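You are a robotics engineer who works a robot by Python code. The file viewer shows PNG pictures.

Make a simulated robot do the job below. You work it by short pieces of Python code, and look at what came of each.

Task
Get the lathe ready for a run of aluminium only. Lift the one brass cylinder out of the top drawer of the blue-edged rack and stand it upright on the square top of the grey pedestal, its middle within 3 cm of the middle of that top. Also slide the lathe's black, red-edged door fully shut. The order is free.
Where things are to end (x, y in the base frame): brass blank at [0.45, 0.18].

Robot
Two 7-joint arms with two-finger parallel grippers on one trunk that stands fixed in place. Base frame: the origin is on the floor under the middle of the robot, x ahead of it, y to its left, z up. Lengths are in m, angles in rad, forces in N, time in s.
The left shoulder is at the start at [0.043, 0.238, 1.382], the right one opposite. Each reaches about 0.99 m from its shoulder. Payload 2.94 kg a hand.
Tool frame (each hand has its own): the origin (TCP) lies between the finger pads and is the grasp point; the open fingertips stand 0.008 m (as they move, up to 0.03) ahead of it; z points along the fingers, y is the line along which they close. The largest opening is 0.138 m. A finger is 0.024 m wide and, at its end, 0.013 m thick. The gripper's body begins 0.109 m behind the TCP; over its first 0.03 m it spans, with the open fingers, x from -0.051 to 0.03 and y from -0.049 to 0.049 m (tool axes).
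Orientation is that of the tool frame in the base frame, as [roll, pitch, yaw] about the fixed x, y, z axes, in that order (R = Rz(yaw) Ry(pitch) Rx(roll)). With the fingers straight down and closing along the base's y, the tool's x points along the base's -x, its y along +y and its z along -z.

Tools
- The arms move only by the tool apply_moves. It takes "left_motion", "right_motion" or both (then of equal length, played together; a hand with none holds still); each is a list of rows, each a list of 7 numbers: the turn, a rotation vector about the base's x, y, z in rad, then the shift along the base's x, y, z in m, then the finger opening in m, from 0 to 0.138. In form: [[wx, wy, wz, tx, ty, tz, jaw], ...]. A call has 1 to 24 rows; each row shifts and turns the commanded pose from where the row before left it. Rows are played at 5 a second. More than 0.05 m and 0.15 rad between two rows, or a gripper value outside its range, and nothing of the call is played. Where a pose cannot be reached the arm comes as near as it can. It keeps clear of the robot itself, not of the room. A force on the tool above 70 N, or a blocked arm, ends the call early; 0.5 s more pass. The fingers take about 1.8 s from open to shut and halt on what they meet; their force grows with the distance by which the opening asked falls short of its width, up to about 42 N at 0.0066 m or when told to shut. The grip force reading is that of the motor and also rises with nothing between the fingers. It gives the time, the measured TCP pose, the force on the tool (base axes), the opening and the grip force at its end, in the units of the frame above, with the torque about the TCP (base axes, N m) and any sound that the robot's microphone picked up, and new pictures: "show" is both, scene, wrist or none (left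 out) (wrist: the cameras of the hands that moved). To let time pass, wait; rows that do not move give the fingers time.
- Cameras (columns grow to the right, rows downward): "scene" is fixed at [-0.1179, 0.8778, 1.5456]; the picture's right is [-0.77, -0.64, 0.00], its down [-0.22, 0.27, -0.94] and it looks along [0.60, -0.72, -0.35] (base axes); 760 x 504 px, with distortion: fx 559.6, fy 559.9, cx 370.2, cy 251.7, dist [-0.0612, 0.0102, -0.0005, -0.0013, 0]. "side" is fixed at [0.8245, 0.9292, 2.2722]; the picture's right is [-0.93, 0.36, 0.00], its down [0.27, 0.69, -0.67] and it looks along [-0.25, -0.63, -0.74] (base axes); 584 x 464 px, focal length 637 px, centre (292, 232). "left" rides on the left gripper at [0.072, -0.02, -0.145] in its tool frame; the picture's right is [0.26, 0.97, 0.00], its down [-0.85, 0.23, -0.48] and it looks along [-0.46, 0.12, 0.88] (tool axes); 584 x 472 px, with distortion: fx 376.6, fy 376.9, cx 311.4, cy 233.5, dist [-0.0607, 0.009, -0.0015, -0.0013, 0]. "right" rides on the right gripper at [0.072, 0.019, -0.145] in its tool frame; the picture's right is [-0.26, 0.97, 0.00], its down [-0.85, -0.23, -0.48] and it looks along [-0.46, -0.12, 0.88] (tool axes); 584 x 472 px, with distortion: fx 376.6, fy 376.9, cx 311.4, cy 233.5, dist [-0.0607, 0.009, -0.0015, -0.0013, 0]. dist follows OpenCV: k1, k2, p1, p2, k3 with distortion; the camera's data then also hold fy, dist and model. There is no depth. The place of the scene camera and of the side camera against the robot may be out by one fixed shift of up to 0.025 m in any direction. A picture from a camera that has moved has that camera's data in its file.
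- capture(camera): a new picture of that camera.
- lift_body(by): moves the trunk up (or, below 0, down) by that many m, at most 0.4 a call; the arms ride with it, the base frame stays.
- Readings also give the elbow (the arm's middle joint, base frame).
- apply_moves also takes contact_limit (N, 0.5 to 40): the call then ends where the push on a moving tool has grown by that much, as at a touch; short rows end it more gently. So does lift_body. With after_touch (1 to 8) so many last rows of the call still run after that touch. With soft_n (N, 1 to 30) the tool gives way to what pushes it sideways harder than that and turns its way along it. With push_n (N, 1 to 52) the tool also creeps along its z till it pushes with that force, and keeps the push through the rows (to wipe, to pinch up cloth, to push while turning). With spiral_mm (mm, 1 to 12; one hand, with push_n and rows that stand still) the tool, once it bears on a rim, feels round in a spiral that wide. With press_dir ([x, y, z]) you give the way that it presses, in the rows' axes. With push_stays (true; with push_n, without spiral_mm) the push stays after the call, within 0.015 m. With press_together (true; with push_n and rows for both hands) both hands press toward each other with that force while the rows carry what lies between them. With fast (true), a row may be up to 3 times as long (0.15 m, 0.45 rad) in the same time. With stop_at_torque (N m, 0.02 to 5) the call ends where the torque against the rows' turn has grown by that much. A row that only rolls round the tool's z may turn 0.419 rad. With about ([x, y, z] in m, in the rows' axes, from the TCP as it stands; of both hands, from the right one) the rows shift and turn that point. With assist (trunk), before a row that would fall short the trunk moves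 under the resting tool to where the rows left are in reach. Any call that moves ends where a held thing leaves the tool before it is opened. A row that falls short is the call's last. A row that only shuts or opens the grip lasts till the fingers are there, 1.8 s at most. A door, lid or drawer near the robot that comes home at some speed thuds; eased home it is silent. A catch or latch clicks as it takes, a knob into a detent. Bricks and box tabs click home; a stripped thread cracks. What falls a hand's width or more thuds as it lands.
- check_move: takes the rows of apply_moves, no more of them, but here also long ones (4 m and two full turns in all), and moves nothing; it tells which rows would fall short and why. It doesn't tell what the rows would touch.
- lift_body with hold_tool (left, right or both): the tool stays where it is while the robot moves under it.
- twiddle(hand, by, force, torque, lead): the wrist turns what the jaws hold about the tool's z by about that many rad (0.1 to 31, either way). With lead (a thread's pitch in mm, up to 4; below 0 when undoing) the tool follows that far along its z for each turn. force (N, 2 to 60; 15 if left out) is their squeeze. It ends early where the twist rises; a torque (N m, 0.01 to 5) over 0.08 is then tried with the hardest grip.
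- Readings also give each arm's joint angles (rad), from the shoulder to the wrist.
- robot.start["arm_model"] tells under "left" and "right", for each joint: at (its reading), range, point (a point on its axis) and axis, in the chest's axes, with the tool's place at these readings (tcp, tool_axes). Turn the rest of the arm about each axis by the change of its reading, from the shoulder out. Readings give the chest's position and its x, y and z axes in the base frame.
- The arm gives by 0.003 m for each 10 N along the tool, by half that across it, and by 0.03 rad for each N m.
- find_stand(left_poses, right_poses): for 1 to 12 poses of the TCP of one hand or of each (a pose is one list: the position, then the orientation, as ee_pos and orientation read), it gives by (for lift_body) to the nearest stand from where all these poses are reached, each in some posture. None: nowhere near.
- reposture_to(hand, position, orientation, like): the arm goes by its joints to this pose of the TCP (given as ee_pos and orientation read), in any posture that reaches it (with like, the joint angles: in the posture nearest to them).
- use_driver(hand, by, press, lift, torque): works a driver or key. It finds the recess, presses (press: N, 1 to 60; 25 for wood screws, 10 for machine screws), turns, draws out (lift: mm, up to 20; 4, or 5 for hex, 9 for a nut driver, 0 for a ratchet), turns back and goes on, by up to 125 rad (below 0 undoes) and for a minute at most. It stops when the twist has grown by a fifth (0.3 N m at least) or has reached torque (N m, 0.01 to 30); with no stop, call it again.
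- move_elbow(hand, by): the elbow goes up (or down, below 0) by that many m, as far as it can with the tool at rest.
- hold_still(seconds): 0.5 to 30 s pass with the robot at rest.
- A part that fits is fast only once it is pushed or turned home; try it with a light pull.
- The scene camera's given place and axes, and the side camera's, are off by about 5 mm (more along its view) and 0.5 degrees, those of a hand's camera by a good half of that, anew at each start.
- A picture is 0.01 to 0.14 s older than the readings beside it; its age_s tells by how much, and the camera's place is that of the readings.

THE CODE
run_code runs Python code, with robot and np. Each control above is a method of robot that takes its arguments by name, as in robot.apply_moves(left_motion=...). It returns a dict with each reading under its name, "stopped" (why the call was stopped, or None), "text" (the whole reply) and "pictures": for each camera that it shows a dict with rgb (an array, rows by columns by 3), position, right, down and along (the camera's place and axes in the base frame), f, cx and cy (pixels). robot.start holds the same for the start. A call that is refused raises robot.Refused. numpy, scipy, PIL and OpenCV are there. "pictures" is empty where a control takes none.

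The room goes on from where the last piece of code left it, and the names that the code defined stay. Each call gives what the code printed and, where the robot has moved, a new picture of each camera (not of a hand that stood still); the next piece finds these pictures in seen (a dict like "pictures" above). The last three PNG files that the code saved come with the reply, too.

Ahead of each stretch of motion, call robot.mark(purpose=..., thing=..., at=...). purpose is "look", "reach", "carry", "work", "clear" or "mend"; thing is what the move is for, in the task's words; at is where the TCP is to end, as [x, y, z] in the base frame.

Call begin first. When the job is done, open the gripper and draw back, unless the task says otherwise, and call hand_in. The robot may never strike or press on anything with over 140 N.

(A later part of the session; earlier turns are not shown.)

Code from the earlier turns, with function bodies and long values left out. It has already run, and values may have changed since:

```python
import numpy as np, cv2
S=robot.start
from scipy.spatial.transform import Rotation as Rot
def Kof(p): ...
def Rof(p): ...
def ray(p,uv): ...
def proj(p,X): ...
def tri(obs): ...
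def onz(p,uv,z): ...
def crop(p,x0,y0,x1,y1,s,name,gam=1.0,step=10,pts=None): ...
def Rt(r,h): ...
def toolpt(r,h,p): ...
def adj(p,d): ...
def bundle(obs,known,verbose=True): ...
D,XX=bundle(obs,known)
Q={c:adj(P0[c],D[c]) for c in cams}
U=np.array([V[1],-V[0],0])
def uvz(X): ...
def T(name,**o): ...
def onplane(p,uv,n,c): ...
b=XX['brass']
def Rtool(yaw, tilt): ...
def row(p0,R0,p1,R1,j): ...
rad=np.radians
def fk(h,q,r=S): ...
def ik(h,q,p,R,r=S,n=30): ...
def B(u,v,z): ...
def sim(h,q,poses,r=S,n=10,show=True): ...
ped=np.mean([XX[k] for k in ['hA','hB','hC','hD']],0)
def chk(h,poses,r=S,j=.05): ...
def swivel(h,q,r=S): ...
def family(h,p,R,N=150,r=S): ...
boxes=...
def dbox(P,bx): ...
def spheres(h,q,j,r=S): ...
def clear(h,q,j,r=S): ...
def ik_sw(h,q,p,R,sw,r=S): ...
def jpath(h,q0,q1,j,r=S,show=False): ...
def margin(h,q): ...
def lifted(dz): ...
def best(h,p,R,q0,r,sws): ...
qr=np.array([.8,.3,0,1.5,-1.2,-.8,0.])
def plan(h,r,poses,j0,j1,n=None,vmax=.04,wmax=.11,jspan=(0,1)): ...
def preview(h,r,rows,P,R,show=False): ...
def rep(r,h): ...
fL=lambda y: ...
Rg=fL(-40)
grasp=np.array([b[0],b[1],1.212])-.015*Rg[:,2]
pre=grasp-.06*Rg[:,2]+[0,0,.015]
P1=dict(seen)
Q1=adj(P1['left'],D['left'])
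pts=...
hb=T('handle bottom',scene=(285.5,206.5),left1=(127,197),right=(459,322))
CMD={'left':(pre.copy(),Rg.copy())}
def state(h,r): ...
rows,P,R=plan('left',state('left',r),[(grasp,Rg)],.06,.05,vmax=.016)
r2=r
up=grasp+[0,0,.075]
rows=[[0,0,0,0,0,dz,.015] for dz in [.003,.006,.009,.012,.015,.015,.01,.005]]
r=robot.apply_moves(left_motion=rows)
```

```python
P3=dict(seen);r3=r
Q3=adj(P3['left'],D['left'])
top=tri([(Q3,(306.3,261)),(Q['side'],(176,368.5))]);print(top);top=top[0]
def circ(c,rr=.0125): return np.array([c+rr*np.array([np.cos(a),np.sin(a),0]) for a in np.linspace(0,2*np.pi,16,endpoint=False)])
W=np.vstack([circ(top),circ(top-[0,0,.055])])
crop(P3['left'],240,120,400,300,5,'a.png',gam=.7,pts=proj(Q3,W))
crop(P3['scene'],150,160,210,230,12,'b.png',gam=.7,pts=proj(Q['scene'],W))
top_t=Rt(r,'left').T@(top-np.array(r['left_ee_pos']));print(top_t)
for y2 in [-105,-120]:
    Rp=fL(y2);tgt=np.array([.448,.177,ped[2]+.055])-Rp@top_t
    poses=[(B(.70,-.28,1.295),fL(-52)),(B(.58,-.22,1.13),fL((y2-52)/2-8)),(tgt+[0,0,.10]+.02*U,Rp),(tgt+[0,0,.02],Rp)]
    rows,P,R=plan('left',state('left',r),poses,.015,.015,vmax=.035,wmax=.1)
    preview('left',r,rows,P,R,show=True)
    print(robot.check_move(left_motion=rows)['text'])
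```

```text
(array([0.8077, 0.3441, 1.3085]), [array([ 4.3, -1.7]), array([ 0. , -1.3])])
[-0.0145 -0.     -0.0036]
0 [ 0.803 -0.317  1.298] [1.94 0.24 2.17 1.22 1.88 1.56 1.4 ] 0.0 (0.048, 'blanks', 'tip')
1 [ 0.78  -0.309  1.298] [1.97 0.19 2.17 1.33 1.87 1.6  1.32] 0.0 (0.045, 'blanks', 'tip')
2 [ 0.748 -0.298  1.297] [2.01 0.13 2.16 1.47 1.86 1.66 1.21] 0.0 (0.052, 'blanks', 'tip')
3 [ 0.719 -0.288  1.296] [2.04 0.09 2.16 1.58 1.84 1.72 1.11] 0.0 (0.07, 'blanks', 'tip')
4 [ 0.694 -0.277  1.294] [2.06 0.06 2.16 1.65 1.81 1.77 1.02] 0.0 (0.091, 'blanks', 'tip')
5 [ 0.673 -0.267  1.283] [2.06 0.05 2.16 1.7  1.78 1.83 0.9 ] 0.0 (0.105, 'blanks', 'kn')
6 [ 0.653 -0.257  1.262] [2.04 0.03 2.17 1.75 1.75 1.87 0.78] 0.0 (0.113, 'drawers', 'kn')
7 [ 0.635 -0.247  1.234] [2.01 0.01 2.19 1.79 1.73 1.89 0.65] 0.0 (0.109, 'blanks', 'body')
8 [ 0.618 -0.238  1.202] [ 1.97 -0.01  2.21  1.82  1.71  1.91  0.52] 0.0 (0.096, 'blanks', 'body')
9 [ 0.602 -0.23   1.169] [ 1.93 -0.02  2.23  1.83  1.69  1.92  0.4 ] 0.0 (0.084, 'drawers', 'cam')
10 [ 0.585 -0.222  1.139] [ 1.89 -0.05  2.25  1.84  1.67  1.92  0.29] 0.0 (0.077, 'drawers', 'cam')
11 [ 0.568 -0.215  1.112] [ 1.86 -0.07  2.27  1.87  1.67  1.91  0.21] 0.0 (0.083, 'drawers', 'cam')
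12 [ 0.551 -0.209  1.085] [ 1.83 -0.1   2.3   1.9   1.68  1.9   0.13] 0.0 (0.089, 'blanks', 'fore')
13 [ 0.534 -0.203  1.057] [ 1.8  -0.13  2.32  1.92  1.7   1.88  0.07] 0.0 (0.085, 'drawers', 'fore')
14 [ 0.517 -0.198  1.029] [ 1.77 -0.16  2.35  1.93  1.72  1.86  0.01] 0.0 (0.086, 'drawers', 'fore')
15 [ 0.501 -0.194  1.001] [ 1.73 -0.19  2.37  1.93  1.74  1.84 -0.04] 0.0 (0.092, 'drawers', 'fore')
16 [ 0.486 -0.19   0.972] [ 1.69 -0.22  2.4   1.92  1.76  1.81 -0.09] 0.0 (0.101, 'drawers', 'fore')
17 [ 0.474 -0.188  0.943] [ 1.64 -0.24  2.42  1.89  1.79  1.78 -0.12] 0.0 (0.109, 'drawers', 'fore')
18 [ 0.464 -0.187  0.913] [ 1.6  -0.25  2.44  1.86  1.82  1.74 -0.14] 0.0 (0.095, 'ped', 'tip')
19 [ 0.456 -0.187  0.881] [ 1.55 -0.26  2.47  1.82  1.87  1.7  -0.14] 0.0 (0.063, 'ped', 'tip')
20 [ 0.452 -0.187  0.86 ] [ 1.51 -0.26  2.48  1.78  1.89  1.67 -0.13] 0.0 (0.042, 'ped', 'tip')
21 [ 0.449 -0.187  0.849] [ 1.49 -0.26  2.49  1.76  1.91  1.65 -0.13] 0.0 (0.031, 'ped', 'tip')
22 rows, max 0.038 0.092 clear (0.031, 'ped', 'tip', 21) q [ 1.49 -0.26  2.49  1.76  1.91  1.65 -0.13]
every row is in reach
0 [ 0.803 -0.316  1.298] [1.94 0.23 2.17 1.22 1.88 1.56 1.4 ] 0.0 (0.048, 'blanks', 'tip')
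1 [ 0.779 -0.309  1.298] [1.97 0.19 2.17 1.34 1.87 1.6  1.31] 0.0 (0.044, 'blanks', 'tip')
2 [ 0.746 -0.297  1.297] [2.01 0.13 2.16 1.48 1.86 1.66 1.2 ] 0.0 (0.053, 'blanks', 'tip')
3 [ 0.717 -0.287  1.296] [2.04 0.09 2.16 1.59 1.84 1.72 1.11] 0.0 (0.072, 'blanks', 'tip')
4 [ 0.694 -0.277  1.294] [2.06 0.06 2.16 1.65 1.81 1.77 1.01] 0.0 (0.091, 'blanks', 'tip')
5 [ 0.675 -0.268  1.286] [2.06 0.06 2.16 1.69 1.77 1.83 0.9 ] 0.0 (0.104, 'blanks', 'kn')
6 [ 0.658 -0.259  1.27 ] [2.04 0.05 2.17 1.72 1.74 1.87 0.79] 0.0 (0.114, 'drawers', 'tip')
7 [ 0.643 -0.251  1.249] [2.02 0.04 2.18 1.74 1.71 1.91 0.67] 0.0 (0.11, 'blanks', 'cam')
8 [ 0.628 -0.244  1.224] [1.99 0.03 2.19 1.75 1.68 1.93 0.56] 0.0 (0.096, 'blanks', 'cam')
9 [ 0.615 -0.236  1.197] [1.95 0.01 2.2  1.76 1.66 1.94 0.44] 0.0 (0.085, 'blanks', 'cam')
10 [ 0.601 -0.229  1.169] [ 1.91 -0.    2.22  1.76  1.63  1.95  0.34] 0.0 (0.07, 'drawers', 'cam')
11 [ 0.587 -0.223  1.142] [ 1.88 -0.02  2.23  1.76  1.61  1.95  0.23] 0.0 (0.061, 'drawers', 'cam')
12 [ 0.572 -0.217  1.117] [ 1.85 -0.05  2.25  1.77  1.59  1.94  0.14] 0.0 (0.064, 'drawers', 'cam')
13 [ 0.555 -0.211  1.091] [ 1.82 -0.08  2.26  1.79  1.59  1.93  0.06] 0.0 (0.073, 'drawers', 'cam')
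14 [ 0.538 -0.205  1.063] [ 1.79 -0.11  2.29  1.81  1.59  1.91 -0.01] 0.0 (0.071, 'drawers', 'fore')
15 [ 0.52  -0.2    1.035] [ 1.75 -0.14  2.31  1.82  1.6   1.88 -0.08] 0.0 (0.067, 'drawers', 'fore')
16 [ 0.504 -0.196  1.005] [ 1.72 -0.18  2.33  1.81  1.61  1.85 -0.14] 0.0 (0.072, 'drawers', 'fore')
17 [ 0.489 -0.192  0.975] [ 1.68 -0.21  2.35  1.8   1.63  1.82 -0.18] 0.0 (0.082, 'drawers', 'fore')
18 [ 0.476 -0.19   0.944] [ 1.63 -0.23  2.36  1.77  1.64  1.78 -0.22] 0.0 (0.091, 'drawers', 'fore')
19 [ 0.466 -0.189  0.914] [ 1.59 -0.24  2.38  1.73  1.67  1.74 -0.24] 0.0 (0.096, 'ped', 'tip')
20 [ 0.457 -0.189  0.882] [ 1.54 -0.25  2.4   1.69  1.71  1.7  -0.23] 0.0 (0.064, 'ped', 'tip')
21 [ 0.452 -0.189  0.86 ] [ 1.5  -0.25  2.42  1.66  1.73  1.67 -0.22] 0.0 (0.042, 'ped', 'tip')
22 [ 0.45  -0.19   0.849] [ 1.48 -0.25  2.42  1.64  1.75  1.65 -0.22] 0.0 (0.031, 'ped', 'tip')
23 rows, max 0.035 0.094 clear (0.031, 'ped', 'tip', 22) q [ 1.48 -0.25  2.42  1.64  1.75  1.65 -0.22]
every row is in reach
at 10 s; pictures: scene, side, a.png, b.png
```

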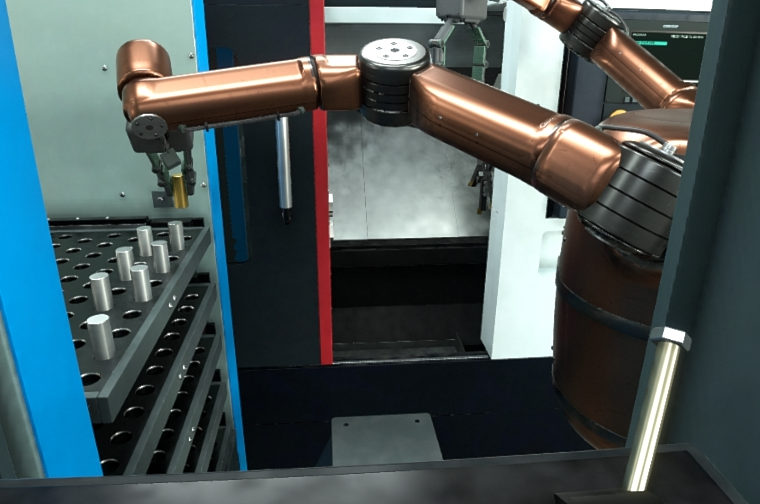

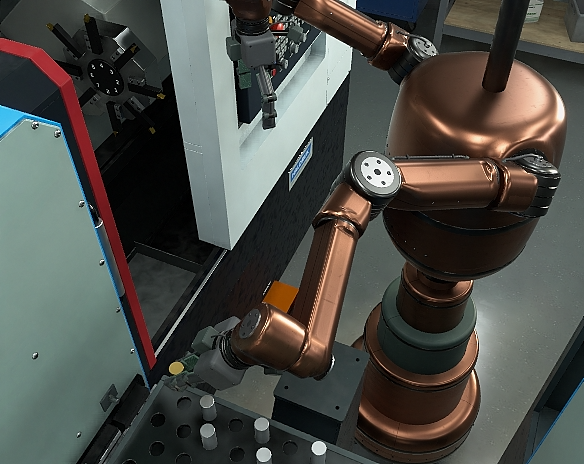

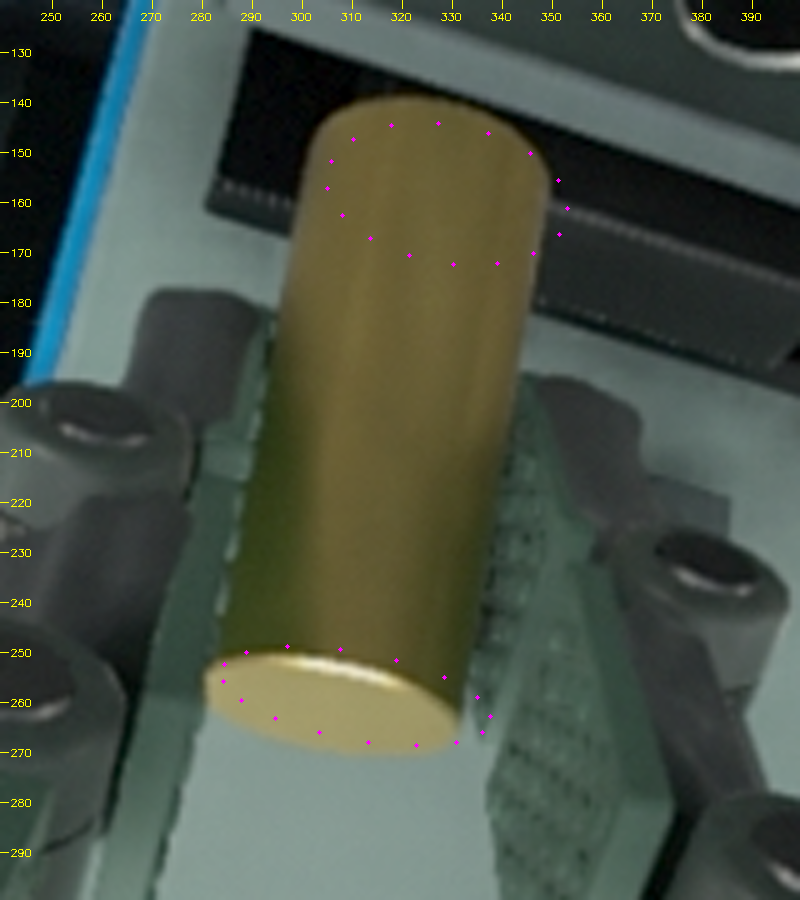

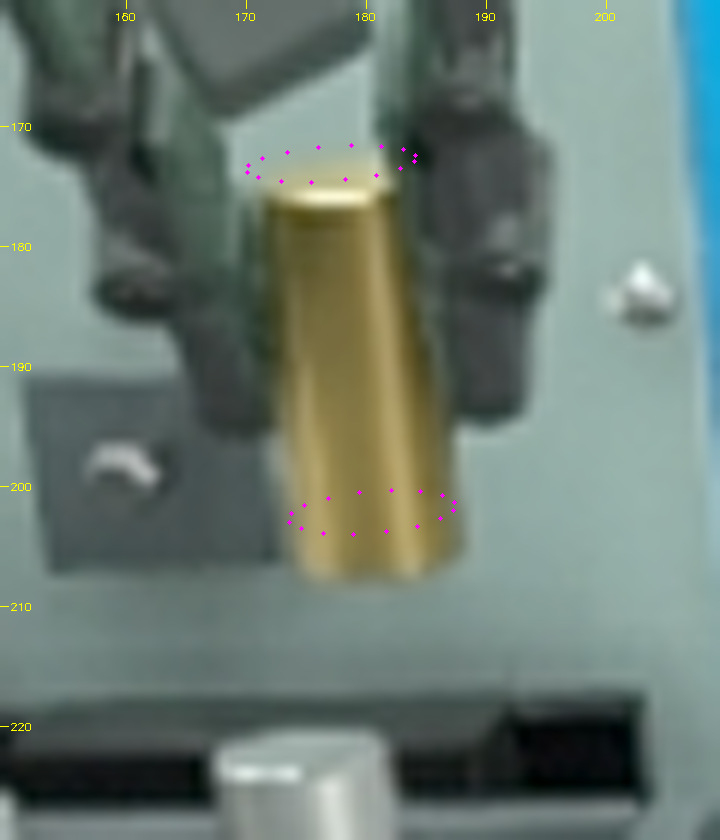

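```python
top_t=Rt(r2,'left').T@(b-np.array(r2['left_ee_pos']));top_t[1]=0;print(top_t)
y2=-112;Rp=fL(y2);tgt=np.array([.448,.177,ped[2]+.060])-Rp@top_t;print(tgt)
poses=[(B(.70,-.28,1.298),fL(-52)),(B(.575,-.22,1.135),fL((y2-52)/2-6)),(tgt+[0,0,.10]+.02*U,Rp),(tgt+[0,0,.017],Rp)]
rows,P,R=plan('left',state('left',r),poses,.015,.015,vmax=.035,wmax=.1)
preview('left',r,rows,P,R)
c=robot.check_move(left_motion=rows+[[0,0,0,0,0,-.025,.015]])['text'];print(c)
if c.startswith('every'):
    robot.mark(purpose='carry',thing='brass cylinder',at=[float(x) for x in tgt])
    r=robot.apply_moves(left_motion=rows);rep(r,'left');CMD['left']=poses[-1];print(poses[-1][0])
```

```text
[-0.012   0.     -0.0015]
[0.4511 0.1846 0.8373]
22 rows, max 0.037 0.093 clear (0.036, 'ped', 'tip', 21) q [ 1.5  -0.26  2.45  1.72  1.83  1.66 -0.17]
every row is in reach
stopped None t 14.7 tcp [0.4511, 0.184, 0.8543] uvz [ 0.449  -0.1891  0.8543] ori [-3.136, 0.701, 1.189] F [0.1, 0.8, -2.6] T [0.04, 0.0, 0.03] w 0.0249 38.3
q [ 1.52  -0.229  2.498  1.712  1.794  1.621 -0.178] elbow uvz [ 0.3306 -0.2043  1.2743] sw -69.0 chest [0.0064, 0.0001, 1.3488]
[0.4511 0.1846 0.8543]
at 15 s; pictures: scene, left, side
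```

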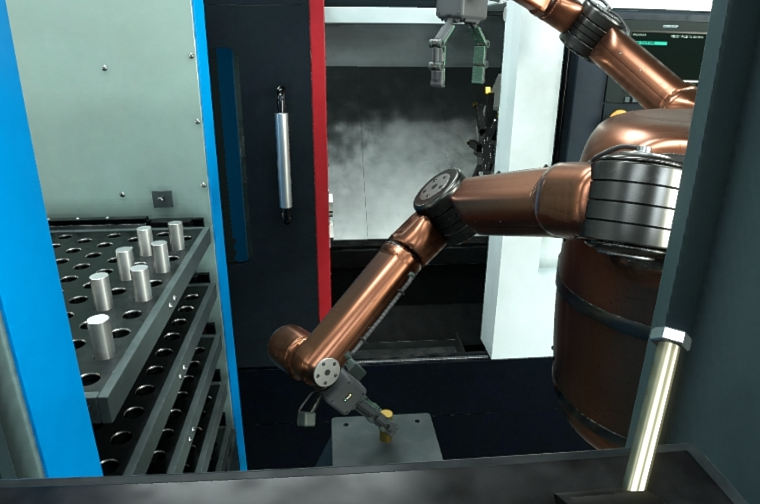

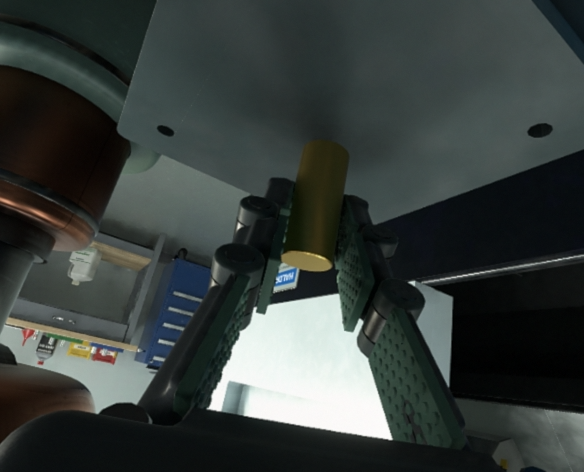

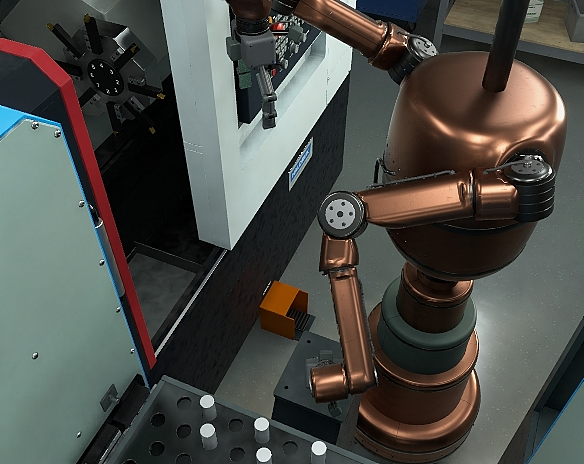

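```python
P4=dict(seen);Q4=adj(P4['left'],D['left'])
print(onz(Q4,(165.5,130.5),ped[2]),onz(Q4,(540,130),ped[2]),XX['hB'],XX['hA'])
rows=[[0,0,0,0,0,-dz,.015] for dz in [.004,.004,.003,.002,.002,.0015,.0015,.0015,.0015,.0015,.0015]]
r=robot.apply_moves(left_motion=rows,contact_limit=3.5);rep(r,'left');print(r['text'])
```

```text
[0.3402 0.1696 0.7861] [0.5487 0.1775 0.7861] [0.3447 0.1722 0.786 ] [0.4436 0.0729 0.7854]
stopped stopped in row 8 (left hand): the force on the tool changed by as much as was asked; the commanded pose now lies on the row's line, as far along as the tool got t 16.9 tcp [0.451, 0.1838, 0.8381] uvz [ 0.4488 -0.1892  0.8381] ori [-3.136, 0.7, 1.189] F [0.3, 0.2, -3.2] T [0.02, 0.01, 0.02] w 0.0249 37.7
q [ 1.491 -0.223  2.501  1.676  1.806  1.602 -0.169] elbow uvz [ 0.3354 -0.2001  1.2623] sw -69.0 chest [0.0064, 0.0001, 1.3487]
time_s: 16.9
left_ee_pos: [0.451, 0.1838, 0.8381]
left_orientation: [-3.136, 0.7, 1.189]
left_contact_force: [0.3, 0.2, -3.2]
left_torque: [0.02, 0.01, 0.02]
left_width: 0.0249
left_grasp_force: 37.7
left_joint angles: [1.491, -0.223, 2.501, 1.676, 1.806, 1.602, -0.169]
left_elbow: [0.3786, 0.0959, 1.2623]
right_ee_pos: [0.4993, -0.1073, 1.4632]
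right_orientation: [-3.14, 0.0, 3.141]
right_contact_force: [-0.1, 0.4, -0.9]
right_torque: [0.01, 0.02, 0.03]
right_width: 0.1379
right_grasp_force: 0.0
right_joint angles: [1.981, 0.895, -1.182, 1.267, -1.162, 2.011, -2.215]
right_elbow: [0.3418, -0.3757, 1.5635]
left joints allow a turn about the tool's z of: [2.967, -3.142]
trunk travel left (down, up): [-0.52, 0.214]
chest position: [0.0064, 0.0001, 1.3487]
chest axes: [[0.9999, 0.0, -0.0153], [0.0, 1.0, 0.0], [0.0153, 0.0, 0.9999]]
stopped in row 8 (left hand): the force on the tool changed by as much as was asked; the commanded pose now lies on the row's line, as far along as the tool got
at 17 s; pictures: scene, left, side
```

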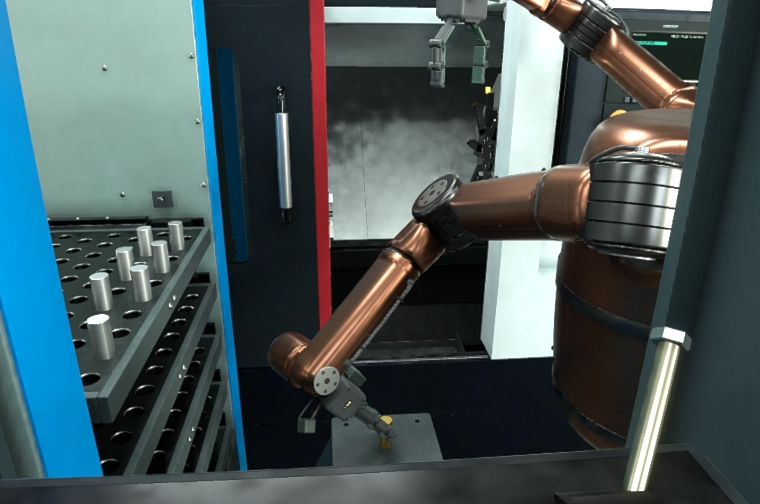

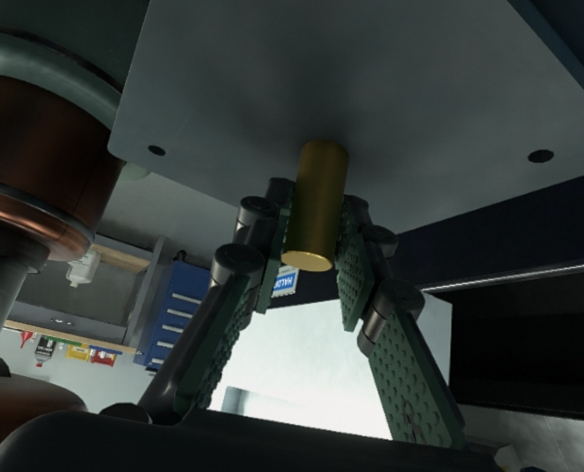

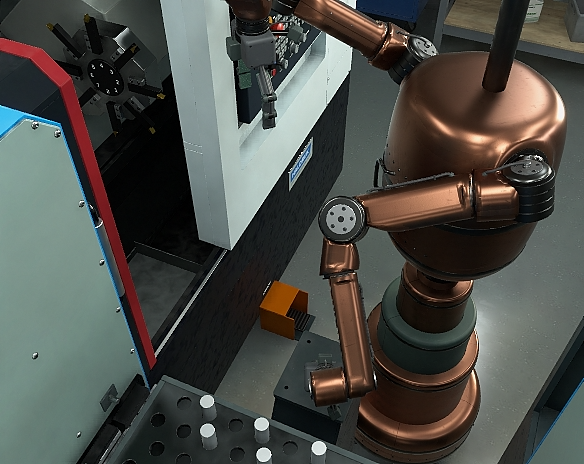

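```python
boxes['handle']=([.624,-.65,1.13],[.657,-.579,1.44])
for p,y in [(B(.55,.0,.95),-90),(B(.58,.05,1.0),-70),(B(.56,.08,1.0),-90),(B(.6,.08,1.1),-60),(B(.52,.08,.95),-112)]:
    print(y);q=sim('left',r['left_joint angles'],[(tgt-.07*Rp[:,2],Rp),(p,fL(y))]);print(clear('left',q,.06))
H=lambda u,z:B(u,-.595,z)
for yaw,tilt,z in [(-17,90,1.24),(-15,100,1.27)]:
    Rd=Rtool(rad(yaw),rad(tilt))
    for sw in [110,130,150,170]:
        q1,e=ik_sw('right',qr,H(.64,z)-.08*Rd[:,2],Rd,sw)
        print(yaw,tilt,sw,q1.round(2),round(e,4),jpath('right',r['right_joint angles'],q1,.138,show=(sw==150 and tilt==90)))
for yaw,tilt,z in [(-20,80,1.24),(-20,70,1.22),(-20,75,1.2),(-22,90,1.22)]:
    print('right',yaw,tilt)
    Rd=Rtool(rad(yaw),rad(tilt))
    sim('right',S['right_joint angles'],[(H(.64,z)-.08*Rd[:,2],Rd)]+[(H(u,z)-.012*Rd[:,2],Rd) for u in (.64,.41,.18)])
```

```text
-90
tcp [ 0.491 -0.171  0.891] el [ 0.359 -0.196  1.289] wr [ 0.643 -0.107  1.088] minv -0.199 err 0.000 [ 1.54 -0.15  2.43  1.7   1.71  1.69 -0.19]
tcp [ 0.55 -0.    0.95] el [ 0.459 -0.132  1.302] wr [0.667 0.117 1.147] minv -0.193 err 0.000 [ 1.49  0.16  2.34  1.96  1.65  1.84 -0.37]
(0.058, 'drawers', 'fore')
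-70
tcp [ 0.491 -0.171  0.891] el [ 0.359 -0.196  1.289] wr [ 0.643 -0.107  1.088] minv -0.199 err 0.000 [ 1.54 -0.15  2.43  1.7   1.71  1.69 -0.19]
tcp [0.58 0.05 1.  ] el [ 0.498 -0.096  1.332] wr [0.65  0.2   1.197] minv -0.192 err 0.000 [ 1.52  0.32  2.31  2.08  1.68  1.9  -0.25]
(0.076, 'drawers', 'fore')
-90
tcp [ 0.491 -0.171  0.891] el [ 0.359 -0.196  1.289] wr [ 0.643 -0.107  1.088] minv -0.199 err 0.000 [ 1.54 -0.15  2.43  1.7   1.71  1.69 -0.19]
tcp [0.56 0.08 1.  ] el [ 0.5   -0.091  1.317] wr [0.677 0.197 1.197] minv -0.192 err 0.000 [ 1.47  0.31  2.22  1.99  1.47  1.91 -0.52]
(0.049, 'drawers', 'fore')
-60
tcp [ 0.491 -0.171  0.891] el [ 0.359 -0.196  1.289] wr [ 0.643 -0.107  1.088] minv -0.199 err 0.000 [ 1.54 -0.15  2.43  1.7   1.71  1.69 -0.19]
tcp [0.6  0.08 1.1 ] el [ 0.512 -0.079  1.399] wr [0.643 0.24  1.297] minv -0.193 err 0.000 [ 1.65  0.42  2.13  2.16  1.53  1.99 -0.16]
(0.05, 'cab', 'fore')
-112
tcp [ 0.491 -0.171  0.891] el [ 0.359 -0.196  1.289] wr [ 0.643 -0.107  1.088] minv -0.199 err 0.000 [ 1.54 -0.15  2.43  1.7   1.71  1.69 -0.19]
tcp [0.52 0.08 0.95] el [ 0.466 -0.118  1.279] wr [0.672 0.145 1.147] minv -0.193 err 0.000 [ 1.41  0.18  2.24  1.95  1.43  1.81 -0.76]
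(0.053, 'drawers', 'fore')
-17 90 110 [ 1.29  0.14 -1.33  1.1  -0.3  -1.5   1.74] 0.0 (np.float64(0.286), np.float64(0.801), (0.017, 'handle', 'tip', np.float64(0.9)))
-17 90 130 [ 1.14  0.03 -1.03  1.04 -0.59 -1.4   1.56] 0.0 (np.float64(0.296), np.float64(0.816), (0.021, 'handle', 'tip', np.float64(0.9)))
   0.00 [ 0.277 -0.429  1.464] [-0.  0. -1.] (0.028, 'panel', 'up')
   0.05 [ 0.33  -0.408  1.445] [ 0.13  0.08 -0.99] (0.032, 'panel', 'up')
   0.10 [ 0.381 -0.384  1.432] [ 0.25  0.17 -0.95] (0.04, 'panel', 'up')
   0.15 [ 0.43  -0.36   1.423] [ 0.36  0.26 -0.9 ] (0.05, 'panel', 'up')
   0.20 [ 0.475 -0.336  1.42 ] [ 0.47  0.34 -0.81] (0.062, 'panel', 'up')
   0.25 [ 0.516 -0.314  1.422] [ 0.57  0.42 -0.71] (0.075, 'panel', 'up')
   0.30 [ 0.554 -0.297  1.428] [ 0.65  0.47 -0.59] (0.079, 'lathe', 'fore')
   0.35 [ 0.588 -0.284  1.437] [ 0.73  0.51 -0.46] (0.084, 'lathe', 'fore')
   0.40 [ 0.619 -0.278  1.448] [ 0.8   0.51 -0.32] (0.09, 'lathe', 'fore')
   0.45 [ 0.645 -0.279  1.459] [ 0.86  0.49 -0.17] (0.098, 'lathe', 'fore')
   0.50 [ 0.667 -0.287  1.469] [ 0.9   0.43 -0.04] (0.102, 'rwall', 'tip')
   0.55 [ 0.684 -0.302  1.475] [0.93 0.35 0.09] (0.088, 'rwall', 'tip')
   0.60 [ 0.697 -0.324  1.476] [0.95 0.23 0.19] (0.075, 'rwall', 'tip')
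   0.65 [ 0.706 -0.35   1.472] [0.96 0.1  0.27] (0.063, 'rwall', 'tip')
   0.70 [ 0.708 -0.38   1.46 ] [ 0.95 -0.05  0.32] (0.051, 'rwall', 'tip')
   0.75 [ 0.706 -0.412  1.44 ] [ 0.92 -0.22  0.34] (0.041, 'rwall', 'tip')
   0.80 [ 0.697 -0.444  1.412] [ 0.87 -0.38  0.33] (0.034, 'rwall', 'tip')
   0.85 [ 0.682 -0.473  1.377] [ 0.8  -0.54  0.28] (0.036, 'rwall', 'tip')
   0.90 [ 0.662 -0.497  1.336] [ 0.71 -0.68  0.21] (0.027, 'handle', 'tip')
   0.95 [ 0.635 -0.515  1.289] [ 0.6  -0.79  0.11] (0.039, 'handle', 'tip')
   1.00 [ 0.602 -0.524  1.24 ] [ 0.47 -0.88  0.  ] (0.076, 'handle', 'tip')
-17 90 150 [ 1.01 -0.11 -0.73  0.99 -0.9  -1.25  1.43] 0.0 (np.float64(0.313), np.float64(0.844), (0.027, 'handle', 'tip', np.float64(0.9)))
-17 90 170 [ 0.92 -0.28 -0.41  0.95 -1.22 -1.08  1.33] 0.0 (np.float64(0.336), np.float64(0.888), (0.028, 'panel', 'up', np.float64(0.0)))
-15 100 110 [ 1.25  0.15 -1.33  1.06 -0.52 -1.45  1.8 ] 0.0 (np.float64(0.256), np.float64(0.749), (0.021, 'handle', 'tip', np.float64(0.9)))
-15 100 130 [ 1.09  0.05 -1.02  1.   -0.82 -1.31  1.65] 0.0 (np.float64(0.265), np.float64(0.76), (0.026, 'handle', 'tip', np.float64(0.9)))
-15 100 150 [ 0.97 -0.09 -0.7   0.96 -1.14 -1.14  1.54] 0.0 (np.float64(0.282), np.float64(0.785), (0.028, 'panel', 'up', np.float64(0.0)))
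-15 100 170 [ 0.88 -0.26 -0.37  0.94 -1.48 -0.95  1.49] 0.0 (np.float64(0.305), np.float64(0.824), (0.028, 'panel', 'up', np.float64(0.0)))
right -20 80
tcp [ 0.607 -0.524  1.254] el [ 0.19  -0.378  1.438] wr [ 0.5   -0.294  1.299] minv -0.506 err 0.000 [ 1.85  0.16 -1.7   1.   -2.56  1.42 -1.33]
tcp [ 0.635 -0.584  1.242] el [ 0.199 -0.37   1.404] wr [ 0.528 -0.355  1.287] minv -0.378 err 0.000 [ 1.78  0.1  -1.69  0.72 -2.6   1.22 -1.43]
tcp [ 0.405 -0.584  1.242] el [ 0.062 -0.494  1.505] wr [ 0.298 -0.355  1.287] minv -0.494 err 0.000 [ 1.9   0.66 -1.85  1.82 -2.6   1.62 -1.03]
tcp [ 0.175 -0.584  1.242] el [-0.092 -0.538  1.54 ] wr [ 0.068 -0.355  1.287] minv -0.538 err 0.000 [ 1.97  1.09 -2.05  2.5  -2.75  1.81 -0.85]
right -20 70
tcp [ 0.608 -0.527  1.247] el [ 0.184 -0.385  1.446] wr [ 0.506 -0.308  1.335] minv -0.506 err 0.000 [ 1.86  0.19 -1.64  0.94 -2.39  1.35 -1.46]
tcp [ 0.635 -0.585  1.224] el [ 0.197 -0.373  1.407] wr [ 0.533 -0.366  1.312] minv -0.385 err 0.000 [ 1.77  0.12 -1.63  0.64 -2.43  1.16 -1.58]
tcp [ 0.405 -0.585  1.224] el [ 0.047 -0.504  1.505] wr [ 0.303 -0.366  1.312] minv -0.504 err 0.000 [ 1.89  0.71 -1.79  1.78 -2.46  1.5  -1.13]
tcp [ 0.175 -0.585  1.224] el [-0.13  -0.543  1.536] wr [ 0.073 -0.366  1.312] minv -0.543 err 0.000 [ 1.95  1.19 -1.95  2.46 -2.6   1.63 -0.97]
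right -20 75
tcp [ 0.607 -0.525  1.221] el [ 0.191 -0.38   1.424] wr [ 0.503 -0.3    1.287] minv -0.507 err 0.000 [ 1.81  0.15 -1.69  0.96 -2.51  1.38 -1.35]
tcp [ 0.635 -0.584  1.203] el [ 0.201 -0.368  1.387] wr [ 0.53  -0.359  1.27 ] minv -0.380 err 0.000 [ 1.73  0.08 -1.67  0.66 -2.55  1.18 -1.47]
tcp [ 0.405 -0.584  1.203] el [ 0.065 -0.5    1.487] wr [ 0.3   -0.359  1.27 ] minv -0.500 err 0.000 [ 1.85  0.65 -1.84  1.79 -2.57  1.56 -1.04]
tcp [ 0.175 -0.584  1.203] el [-0.087 -0.546  1.522] wr [ 0.07  -0.359  1.27 ] minv -0.546 err 0.000 [ 1.91  1.08 -2.05  2.47 -2.74  1.75 -0.84]
right -22 90
tcp [ 0.609 -0.521  1.22 ] el [ 0.209 -0.351  1.39 ] wr [ 0.508 -0.285  1.22 ] minv -0.507 err 0.000 [ 1.77  0.03 -1.78  0.9  -2.73  1.49 -1.21]
tcp [ 0.635 -0.584  1.22 ] el [ 0.213 -0.34   1.361] wr [ 0.535 -0.347  1.22 ] minv -0.351 err 0.000 [ 1.7  -0.02 -1.76  0.59 -2.79  1.27 -1.29]
tcp [ 0.405 -0.584  1.22 ] el [ 0.101 -0.476  1.475] wr [ 0.305 -0.347  1.22 ] minv -0.476 err 0.000 [ 1.86  0.52 -1.95  1.77 -2.73  1.77 -0.9 ]
tcp [ 0.175 -0.584  1.22 ] el [ 0.022 -0.508  1.528] wr [ 0.075 -0.347  1.22 ] minv -0.521 err 0.026 [ 1.98  0.76 -2.29  2.41 -2.78  2.01 -0.51]
at 17 s; pictures: none, as the robot has not moved
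```

```python
qa=np.array([1.86,.19,-1.64,.94,-2.39,1.35,-1.46])
for yaw,tilt,z in [(-20,70,1.22),(-18,60,1.22),(-20,65,1.25)]:
    Rd=Rtool(rad(yaw),rad(tilt))
    for sw in [80,65,55]:
        q1,e=ik_sw('right',qa,H(.64,z)-.08*Rd[:,2],Rd,sw)
        print(yaw,tilt,z,sw,q1.round(2),round(e,4),jpath('right',r['right_joint angles'],q1,.138))
        sim('right',q1,[(H(u,z)-.012*Rd[:,2],Rd) for u in (.64,.41,.3,.18)])
```

```text
-20 70 1.22 80 [ 1.64  0.21 -1.22  1.01 -2.79  1.49 -1.65] 0.0 (np.float64(0.047), np.float64(0.425), (0.028, 'panel', 'up', np.float64(0.0)))
tcp [ 0.635 -0.585  1.224] el [ 0.187 -0.395  1.364] wr [ 0.533 -0.366  1.312] minv -0.414 err 0.000 [ 1.62  0.13 -1.2   0.72 -2.83  1.27 -1.72]
tcp [ 0.405 -0.585  1.224] el [ 0.013 -0.549  1.387] wr [ 0.303 -0.366  1.312] minv -0.549 err 0.000 [ 1.5   0.75 -1.29  1.83 -2.74  1.7  -1.48]
tcp [ 0.295 -0.585  1.224] el [-0.074 -0.574  1.4  ] wr [ 0.193 -0.366  1.312] minv -0.574 err 0.000 [ 1.45  1.   -1.3   2.17 -2.71  1.77 -1.4 ]
tcp [ 0.175 -0.585  1.224] el [-0.187 -0.574  1.422] wr [ 0.073 -0.366  1.312] minv -0.579 err 0.000 [ 1.4   1.3  -1.3   2.49 -2.69  1.76 -1.34]
-20 70 1.22 65 [ 1.77  0.21 -1.46  0.97 -2.56  1.42 -1.53] 0.0 (np.float64(0.046), np.float64(0.424), (0.028, 'panel', 'up', np.float64(0.0)))
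tcp [ 0.635 -0.585  1.224] el [ 0.193 -0.384  1.391] wr [ 0.533 -0.366  1.312] minv -0.400 err 0.000 [ 1.71  0.13 -1.45  0.68 -2.6   1.21 -1.63]
tcp [ 0.405 -0.585  1.224] el [ 0.03  -0.53   1.457] wr [ 0.303 -0.366  1.312] minv -0.530 err 0.000 [ 1.72  0.75 -1.58  1.8  -2.57  1.6  -1.27]
tcp [ 0.295 -0.585  1.224] el [-0.052 -0.556  1.475] wr [ 0.193 -0.366  1.312] minv -0.556 err 0.000 [ 1.73  0.98 -1.62  2.15 -2.59  1.67 -1.18]
tcp [ 0.175 -0.585  1.224] el [-0.159 -0.562  1.486] wr [ 0.073 -0.366  1.312] minv -0.563 err 0.000 [ 1.73  1.27 -1.68  2.48 -2.64  1.69 -1.14]
-20 70 1.22 55 [ 1.85  0.19 -1.63  0.94 -2.41  1.35 -1.46] 0.0 (np.float64(0.043), np.float64(0.423), (0.028, 'panel', 'up', np.float64(0.0)))
tcp [ 0.635 -0.585  1.224] el [ 0.197 -0.374  1.406] wr [ 0.533 -0.366  1.312] minv -0.386 err 0.000 [ 1.77  0.12 -1.62  0.65 -2.44  1.17 -1.58]
tcp [ 0.405 -0.585  1.224] el [ 0.046 -0.507  1.501] wr [ 0.303 -0.366  1.312] minv -0.507 err 0.000 [ 1.87  0.71 -1.77  1.78 -2.47  1.51 -1.14]
tcp [ 0.295 -0.585  1.224] el [-0.031 -0.533  1.522] wr [ 0.193 -0.366  1.312] minv -0.533 err 0.000 [ 1.9   0.93 -1.83  2.13 -2.51  1.59 -1.04]
tcp [ 0.175 -0.585  1.224] el [-0.132 -0.545  1.532] wr [ 0.073 -0.366  1.312] minv -0.545 err 0.000 [ 1.94  1.2  -1.93  2.46 -2.6   1.64 -0.99]
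-18 60 1.22 80 [ 1.7   0.25 -1.2   0.93 -2.56  1.42 -1.78] 0.0 (np.float64(0.028), np.float64(0.41), (0.028, 'panel', 'up', np.float64(0.0)))
tcp [ 0.635 -0.586  1.226] el [ 0.186 -0.397  1.385] wr [ 0.534 -0.387  1.355] minv -0.419 err 0.000 [ 1.66  0.16 -1.18  0.63 -2.59  1.22 -1.88]
tcp [ 0.405 -0.586  1.226] el [ 0.001 -0.553  1.407] wr [ 0.304 -0.387  1.355] minv -0.553 err 0.000 [ 1.54  0.8  -1.26  1.77 -2.51  1.59 -1.56]
tcp [ 0.295 -0.586  1.226] el [-0.093 -0.575  1.42 ] wr [ 0.194 -0.387  1.355] minv -0.575 err 0.000 [ 1.49  1.06 -1.25  2.11 -2.48  1.64 -1.48]
tcp [ 0.175 -0.586  1.226] el [-0.213 -0.566  1.441] wr [ 0.074 -0.387  1.355] minv -0.577 err 0.000 [ 1.44  1.38 -1.23  2.42 -2.44  1.59 -1.44]
-18 60 1.22 65 [ 1.82  0.26 -1.46  0.9  -2.31  1.32 -1.68] 0.0 (np.float64(0.027), np.float64(0.409), (0.028, 'panel', 'up', np.float64(0.0)))
tcp [ 0.635 -0.586  1.226] el [ 0.19  -0.387  1.408] wr [ 0.534 -0.387  1.355] minv -0.406 err 0.000 [ 1.75  0.16 -1.45  0.59 -2.34  1.15 -1.81]
tcp [ 0.405 -0.586  1.226] el [ 0.012 -0.532  1.48 ] wr [ 0.304 -0.387  1.355] minv -0.532 err 0.000 [ 1.77  0.81 -1.57  1.75 -2.36  1.45 -1.38]
tcp [ 0.295 -0.586  1.226] el [-0.078 -0.554  1.496] wr [ 0.194 -0.387  1.355] minv -0.554 err 0.000 [ 1.78  1.06 -1.6   2.09 -2.37  1.5  -1.3 ]
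tcp [ 0.175 -0.586  1.226] el [-0.196 -0.552  1.503] wr [ 0.074 -0.387  1.355] minv -0.557 err 0.000 [ 1.78  1.37 -1.64  2.41 -2.41  1.48 -1.28]
-18 60 1.22 55 [ 1.9   0.24 -1.65  0.88 -2.15  1.25 -1.63] 0.0 (np.float64(0.026), np.float64(0.409), (0.028, 'panel', 'up', np.float64(0.0)))
tcp [ 0.635 -0.586  1.226] el [ 0.193 -0.378  1.422] wr [ 0.534 -0.387  1.355] minv -0.392 err 0.000 [ 1.81  0.14 -1.63  0.57 -2.16  1.09 -1.78]
tcp [ 0.405 -0.586  1.226] el [ 0.025 -0.507  1.525] wr [ 0.304 -0.387  1.355] minv -0.507 err 0.000 [ 1.93  0.77 -1.79  1.73 -2.26  1.33 -1.27]
tcp [ 0.295 -0.586  1.226] el [-0.061 -0.53   1.545] wr [ 0.194 -0.387  1.355] minv -0.530 err 0.000 [ 1.97  1.01 -1.84  2.08 -2.32  1.38 -1.17]
tcp [ 0.175 -0.586  1.226] el [-0.177 -0.535  1.547] wr [ 0.074 -0.387  1.355] minv -0.537 err 0.000 [ 2.02  1.32 -1.92  2.4  -2.4   1.4  -1.16]
-20 65 1.25 80 [ 1.71  0.23 -1.18  0.95 -2.66  1.48 -1.74] 0.0 (np.float64(0.034), np.float64(0.401), (0.028, 'panel', 'up', np.float64(0.0)))
tcp [ 0.635 -0.585  1.255] el [ 0.188 -0.393  1.39 ] wr [ 0.537 -0.374  1.364] minv -0.411 err 0.000 [ 1.68  0.15 -1.16  0.66 -2.7   1.27 -1.83]
tcp [ 0.405 -0.585  1.255] el [ 0.008 -0.549  1.411] wr [ 0.307 -0.374  1.364] minv -0.549 err 0.000 [ 1.55  0.79 -1.24  1.79 -2.59  1.68 -1.55]
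tcp [ 0.295 -0.585  1.255] el [-0.084 -0.573  1.423] wr [ 0.197 -0.374  1.364] minv -0.573 err 0.000 [ 1.5   1.04 -1.22  2.13 -2.54  1.74 -1.48]
tcp [ 0.175 -0.585  1.255] el [-0.203 -0.568  1.442] wr [ 0.077 -0.374  1.364] minv -0.576 err 0.000 [ 1.45  1.36 -1.19  2.44 -2.48  1.7  -1.43]
-20 65 1.25 65 [ 1.83  0.23 -1.44  0.91 -2.42  1.39 -1.64] 0.0 (np.float64(0.034), np.float64(0.401), (0.028, 'panel', 'up', np.float64(0.0)))
tcp [ 0.635 -0.585  1.255] el [ 0.191 -0.382  1.415] wr [ 0.537 -0.374  1.364] minv -0.398 err 0.000 [ 1.77  0.15 -1.42  0.62 -2.45  1.2  -1.75]
tcp [ 0.405 -0.585  1.255] el [ 0.017 -0.529  1.483] wr [ 0.307 -0.374  1.364] minv -0.529 err 0.000 [ 1.78  0.79 -1.54  1.77 -2.42  1.54 -1.36]
tcp [ 0.295 -0.585  1.255] el [-0.071 -0.552  1.498] wr [ 0.197 -0.374  1.364] minv -0.552 err 0.000 [ 1.79  1.04 -1.56  2.11 -2.42  1.6  -1.28]
tcp [ 0.175 -0.585  1.255] el [-0.188 -0.552  1.506] wr [ 0.077 -0.374  1.364] minv -0.556 err 0.000 [ 1.79  1.35 -1.6   2.44 -2.44  1.6  -1.26]
-20 65 1.25 55 [ 1.91  0.22 -1.62  0.89 -2.25  1.32 -1.58] 0.0 (np.float64(0.033), np.float64(0.401), (0.028, 'panel', 'up', np.float64(0.0)))
tcp [ 0.635 -0.585  1.255] el [ 0.194 -0.373  1.429] wr [ 0.537 -0.374  1.364] minv -0.384 err 0.000 [ 1.83  0.14 -1.6   0.59 -2.28  1.15 -1.71]
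tcp [ 0.405 -0.585  1.255] el [ 0.028 -0.504  1.528] wr [ 0.307 -0.374  1.364] minv -0.504 err 0.000 [ 1.94  0.76 -1.75  1.75 -2.32  1.43 -1.24]
tcp [ 0.295 -0.585  1.255] el [-0.057 -0.528  1.547] wr [ 0.197 -0.374  1.364] minv -0.528 err 0.000 [ 1.98  1.   -1.8   2.1  -2.35  1.5  -1.15]
tcp [ 0.175 -0.585  1.255] el [-0.171 -0.534  1.55 ] wr [ 0.077 -0.374  1.364] minv -0.535 err 0.000 [ 2.02  1.3  -1.87  2.43 -2.42  1.52 -1.13]
at 17 s; pictures: none, as the robot has not moved
```

```python
park=(B(.58,.05,1.0),fL(-70))
qL=sim('left',r['left_joint angles'],[(tgt-.07*Rp[:,2],Rp),park],show=False)
def armgap(qL,qR):
    A=spheres('left',qL,.06);Bq=spheres('right',qR,.138)
    return min((round(float(np.linalg.norm(a[1]-c[1])-a[2]-c[2]),3),a[0],c[0]) for a in A for c in Bq)
for yaw,tilt,z in [(-18,60,1.24),(-20,65,1.27),(-15,55,1.25)]:
    Rd=Rtool(rad(yaw),rad(tilt))
    for sw in [45,35,28]:
        q1,e=ik_sw('right',qa,H(.64,z)-.08*Rd[:,2],Rd,sw)
        print(yaw,tilt,z,sw,q1.round(2),round(e,4),jpath('right',r['right_joint angles'],q1,.138),armgap(qL,q1))
        sim('right',q1,[(H(u,z)-.012*Rd[:,2],Rd) for u in (.64,.3,.18)])
```

```text
-18 60 1.24 45 [ 2.01  0.23 -1.83  0.85 -1.95  1.17 -1.62] 0.0 (np.float64(0.028), np.float64(0.402), (0.028, 'panel', 'up', np.float64(0.0))) (0.141, 'up', 'fore')
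tcp [ 0.635 -0.586  1.246] el [ 0.194 -0.368  1.444] wr [ 0.534 -0.387  1.375] minv -0.374 err 0.000 [ 1.88  0.14 -1.82  0.55 -1.96  1.05 -1.78]
tcp [ 0.295 -0.586  1.246] el [-0.049 -0.491  1.602] wr [ 0.194 -0.387  1.375] minv -0.491 err 0.000 [ 2.19  0.95 -2.07  2.06 -2.22  1.24 -1.08]
tcp [ 0.175 -0.586  1.246] el [-0.163 -0.502  1.603] wr [ 0.074 -0.387  1.375] minv -0.502 err 0.000 [ 2.29  1.24 -2.19  2.39 -2.33  1.28 -1.06]
-18 60 1.24 35 [ 2.08  0.19 -2.02  0.84 -1.76  1.08 -1.6 ] 0.0 (np.float64(0.037), np.float64(0.406), (0.028, 'panel', 'up', np.float64(0.0))) (0.141, 'up', 'fore')
tcp [ 0.635 -0.586  1.246] el [ 0.197 -0.357  1.453] wr [ 0.534 -0.387  1.375] minv -0.358 err 0.000 [ 1.93  0.11 -2.01  0.54 -1.76  0.99 -1.77]
tcp [ 0.295 -0.586  1.246] el [-0.019 -0.44   1.645] wr [ 0.194 -0.387  1.375] minv -0.440 err 0.000 [ 2.37  0.81 -2.3   2.05 -2.17  1.08 -0.93]
tcp [ 0.175 -0.586  1.246] el [-0.119 -0.455  1.657] wr [ 0.074 -0.387  1.375] minv -0.455 err 0.000 [ 2.48  1.06 -2.45  2.38 -2.33  1.14 -0.86]
-18 60 1.24 28 [ 2.13  0.16 -2.16  0.83 -1.63  1.01 -1.59] 0.0 (np.float64(0.046), np.float64(0.413), (0.028, 'panel', 'up', np.float64(0.0))) (0.141, 'up', 'fore')
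tcp [ 0.635 -0.586  1.246] el [ 0.2   -0.349  1.459] wr [ 0.534 -0.387  1.375] minv -0.349 err 0.000 [ 1.96  0.09 -2.15  0.54 -1.62  0.95 -1.76]
tcp [ 0.295 -0.586  1.246] el [ 0.007 -0.395  1.668] wr [ 0.194 -0.387  1.375] minv -0.395 err 0.000 [ 2.47  0.68 -2.45  2.04 -2.14  0.95 -0.81]
tcp [ 0.175 -0.586  1.246] el [-0.086 -0.42   1.683] wr [ 0.074 -0.387  1.375] minv -0.420 err 0.000 [ 2.57  0.92 -2.57  2.37 -2.34  1.05 -0.72]
-20 65 1.27 45 [ 2.02  0.21 -1.79  0.86 -2.06  1.24 -1.56] 0.0 (np.float64(0.036), np.float64(0.394), (0.028, 'panel', 'up', np.float64(0.0))) (0.127, 'up', 'fore')
tcp [ 0.635 -0.585  1.275] el [ 0.196 -0.361  1.451] wr [ 0.537 -0.374  1.384] minv -0.366 err 0.000 [ 1.9   0.13 -1.78  0.57 -2.08  1.1  -1.71]
tcp [ 0.295 -0.585  1.275] el [-0.048 -0.49   1.603] wr [ 0.197 -0.374  1.384] minv -0.490 err 0.000 [ 2.19  0.94 -2.02  2.08 -2.25  1.36 -1.06]
tcp [ 0.175 -0.585  1.275] el [-0.161 -0.501  1.605] wr [ 0.077 -0.374  1.384] minv -0.501 err 0.000 [ 2.29  1.24 -2.12  2.41 -2.35  1.4  -1.04]
-20 65 1.27 35 [ 2.1   0.18 -1.98  0.84 -1.88  1.15 -1.53] 0.0 (np.float64(0.042), np.float64(0.399), (0.028, 'panel', 'up', np.float64(0.0))) (0.127, 'up', 'fore')
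tcp [ 0.635 -0.585  1.275] el [ 0.199 -0.349  1.46 ] wr [ 0.537 -0.374  1.384] minv -0.350 err 0.000 [ 1.96  0.1  -1.98  0.55 -1.89  1.04 -1.69]
tcp [ 0.295 -0.585  1.275] el [-0.022 -0.441  1.646] wr [ 0.197 -0.374  1.384] minv -0.441 err 0.000 [ 2.37  0.82 -2.24  2.07 -2.19  1.21 -0.92]
tcp [ 0.175 -0.585  1.275] el [-0.124 -0.455  1.657] wr [ 0.077 -0.374  1.384] minv -0.455 err 0.000 [ 2.49  1.07 -2.38  2.4  -2.33  1.26 -0.86]
-20 65 1.27 28 [ 2.15  0.14 -2.11  0.83 -1.74  1.09 -1.52] 0.0 (np.float64(0.05), np.float64(0.405), (0.028, 'panel', 'up', np.float64(0.0))) (0.127, 'up', 'fore')
tcp [ 0.635 -0.585  1.275] el [ 0.201 -0.341  1.466] wr [ 0.537 -0.374  1.384] minv -0.341 err 0.000 [ 1.99  0.08 -2.11  0.54 -1.75  1.   -1.68]
tcp [ 0.295 -0.585  1.275] el [ 0.    -0.397  1.67 ] wr [ 0.197 -0.374  1.384] minv -0.397 err 0.000 [ 2.47  0.7  -2.39  2.06 -2.15  1.08 -0.81]
tcp [ 0.175 -0.585  1.275] el [-0.088 -0.412  1.688] wr [ 0.077 -0.374  1.384] minv -0.412 err 0.000 [ 2.59  0.92 -2.53  2.39 -2.33  1.15 -0.7 ]
-15 55 1.25 45 [ 2.04  0.28 -1.86  0.83 -1.78  1.1  -1.76] 0.0 (np.float64(0.027), np.float64(0.394), (0.028, 'panel', 'up', np.float64(0.0))) (0.173, 'up', 'fore')
tcp [ 0.635 -0.586  1.257] el [ 0.188 -0.375  1.456] wr [ 0.53  -0.404  1.404] minv -0.381 err 0.000 [ 1.91  0.17 -1.85  0.53 -1.77  1.01 -1.93]
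tcp [ 0.295 -0.586  1.257] el [-0.074 -0.486  1.616] wr [ 0.19  -0.404  1.404] minv -0.486 err 0.000 [ 2.26  1.   -2.11  2.03 -2.1   1.1  -1.22]
tcp [ 0.175 -0.586  1.257] el [-0.198 -0.493  1.608] wr [ 0.07  -0.404  1.404] minv -0.493 err 0.000 [ 2.38  1.32 -2.24  2.34 -2.21  1.13 -1.25]
-15 55 1.25 35 [ 2.12  0.24 -2.06  0.82 -1.58  1.01 -1.76] 0.0 (np.float64(0.039), np.float64(0.401), (0.028, 'panel', 'up', np.float64(0.0))) (0.173, 'up', 'fore')
tcp [ 0.635 -0.586  1.257] el [ 0.19  -0.365  1.466] wr [ 0.53  -0.404  1.404] minv -0.366 err 0.000 [ 1.96  0.15 -2.05  0.53 -1.57  0.95 -1.93]
tcp [ 0.295 -0.586  1.257] el [-0.043 -0.432  1.661] wr [ 0.19  -0.404  1.404] minv -0.432 err 0.000 [ 2.44  0.85 -2.36  2.02 -2.06  0.91 -1.08]
tcp [ 0.175 -0.586  1.257] el [-0.155 -0.444  1.667] wr [ 0.07  -0.404  1.404] minv -0.444 err 0.000 [ 2.59  1.12 -2.53  2.33 -2.22  0.96 -1.05]
-15 55 1.25 28 [ 2.17  0.21 -2.2   0.82 -1.44  0.94 -1.76] 0.0 (np.float64(0.051), np.float64(0.409), (0.028, 'panel', 'up', np.float64(0.0))) (0.173, 'up', 'fore')
tcp [ 0.635 -0.586  1.257] el [ 0.192 -0.357  1.472] wr [ 0.53  -0.404  1.404] minv -0.357 err 0.000 [ 1.99  0.13 -2.2   0.53 -1.41  0.9  -1.93]
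tcp [ 0.295 -0.586  1.257] el [-0.013 -0.383  1.686] wr [ 0.19  -0.404  1.404] minv -0.383 err 0.000 [ 2.55  0.71 -2.53  2.01 -2.03  0.76 -0.96]
tcp [ 0.175 -0.586  1.257] el [-0.146 -0.434  1.677] wr [ 0.07  -0.404  1.404] minv -0.434 err 0.000 [ 2.62  1.08 -2.57  2.33 -2.23  0.92 -1.  ]
at 17 s; pictures: none, as the robot has not moved
```

```python
r=robot.apply_moves(left_motion=[[0,0,0,0,0,-.001,.015]]);rep(r,'left')
robot.mark(purpose='clear',thing='brass cylinder',at=[float(x) for x in park[0]])
r=robot.apply_moves(left_motion=[[0,0,0,0,0,0,.065]]);rep(r,'left')
```

```text
stopped None t 17.3 tcp [0.4507, 0.1837, 0.8381] uvz [ 0.4485 -0.1891  0.8381] ori [-3.139, 0.7, 1.188] F [0.3, -0.1, 0.7] T [0.03, -0.05, -0.02] w 0.0249 37.7
q [ 1.491 -0.223  2.501  1.677  1.808  1.604 -0.171] elbow uvz [ 0.3354 -0.2001  1.2623] sw -69.0 chest [0.0065, 0.0001, 1.3488]
stopped None t 18.2 tcp [0.4496, 0.1837, 0.837] uvz [ 0.4477 -0.1883  0.837 ] ori [-3.137, 0.701, 1.189] F [0.2, 0.6, 0.4] T [0.02, 0.0, 0.03] w 0.0644 0.1
q [ 1.489 -0.223  2.501  1.676  1.808  1.602 -0.171] elbow uvz [ 0.3322 -0.1987  1.2613] sw -69.0 chest [0.0063, 0.0001, 1.3487]
at 18 s; pictures: scene, left, side
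```

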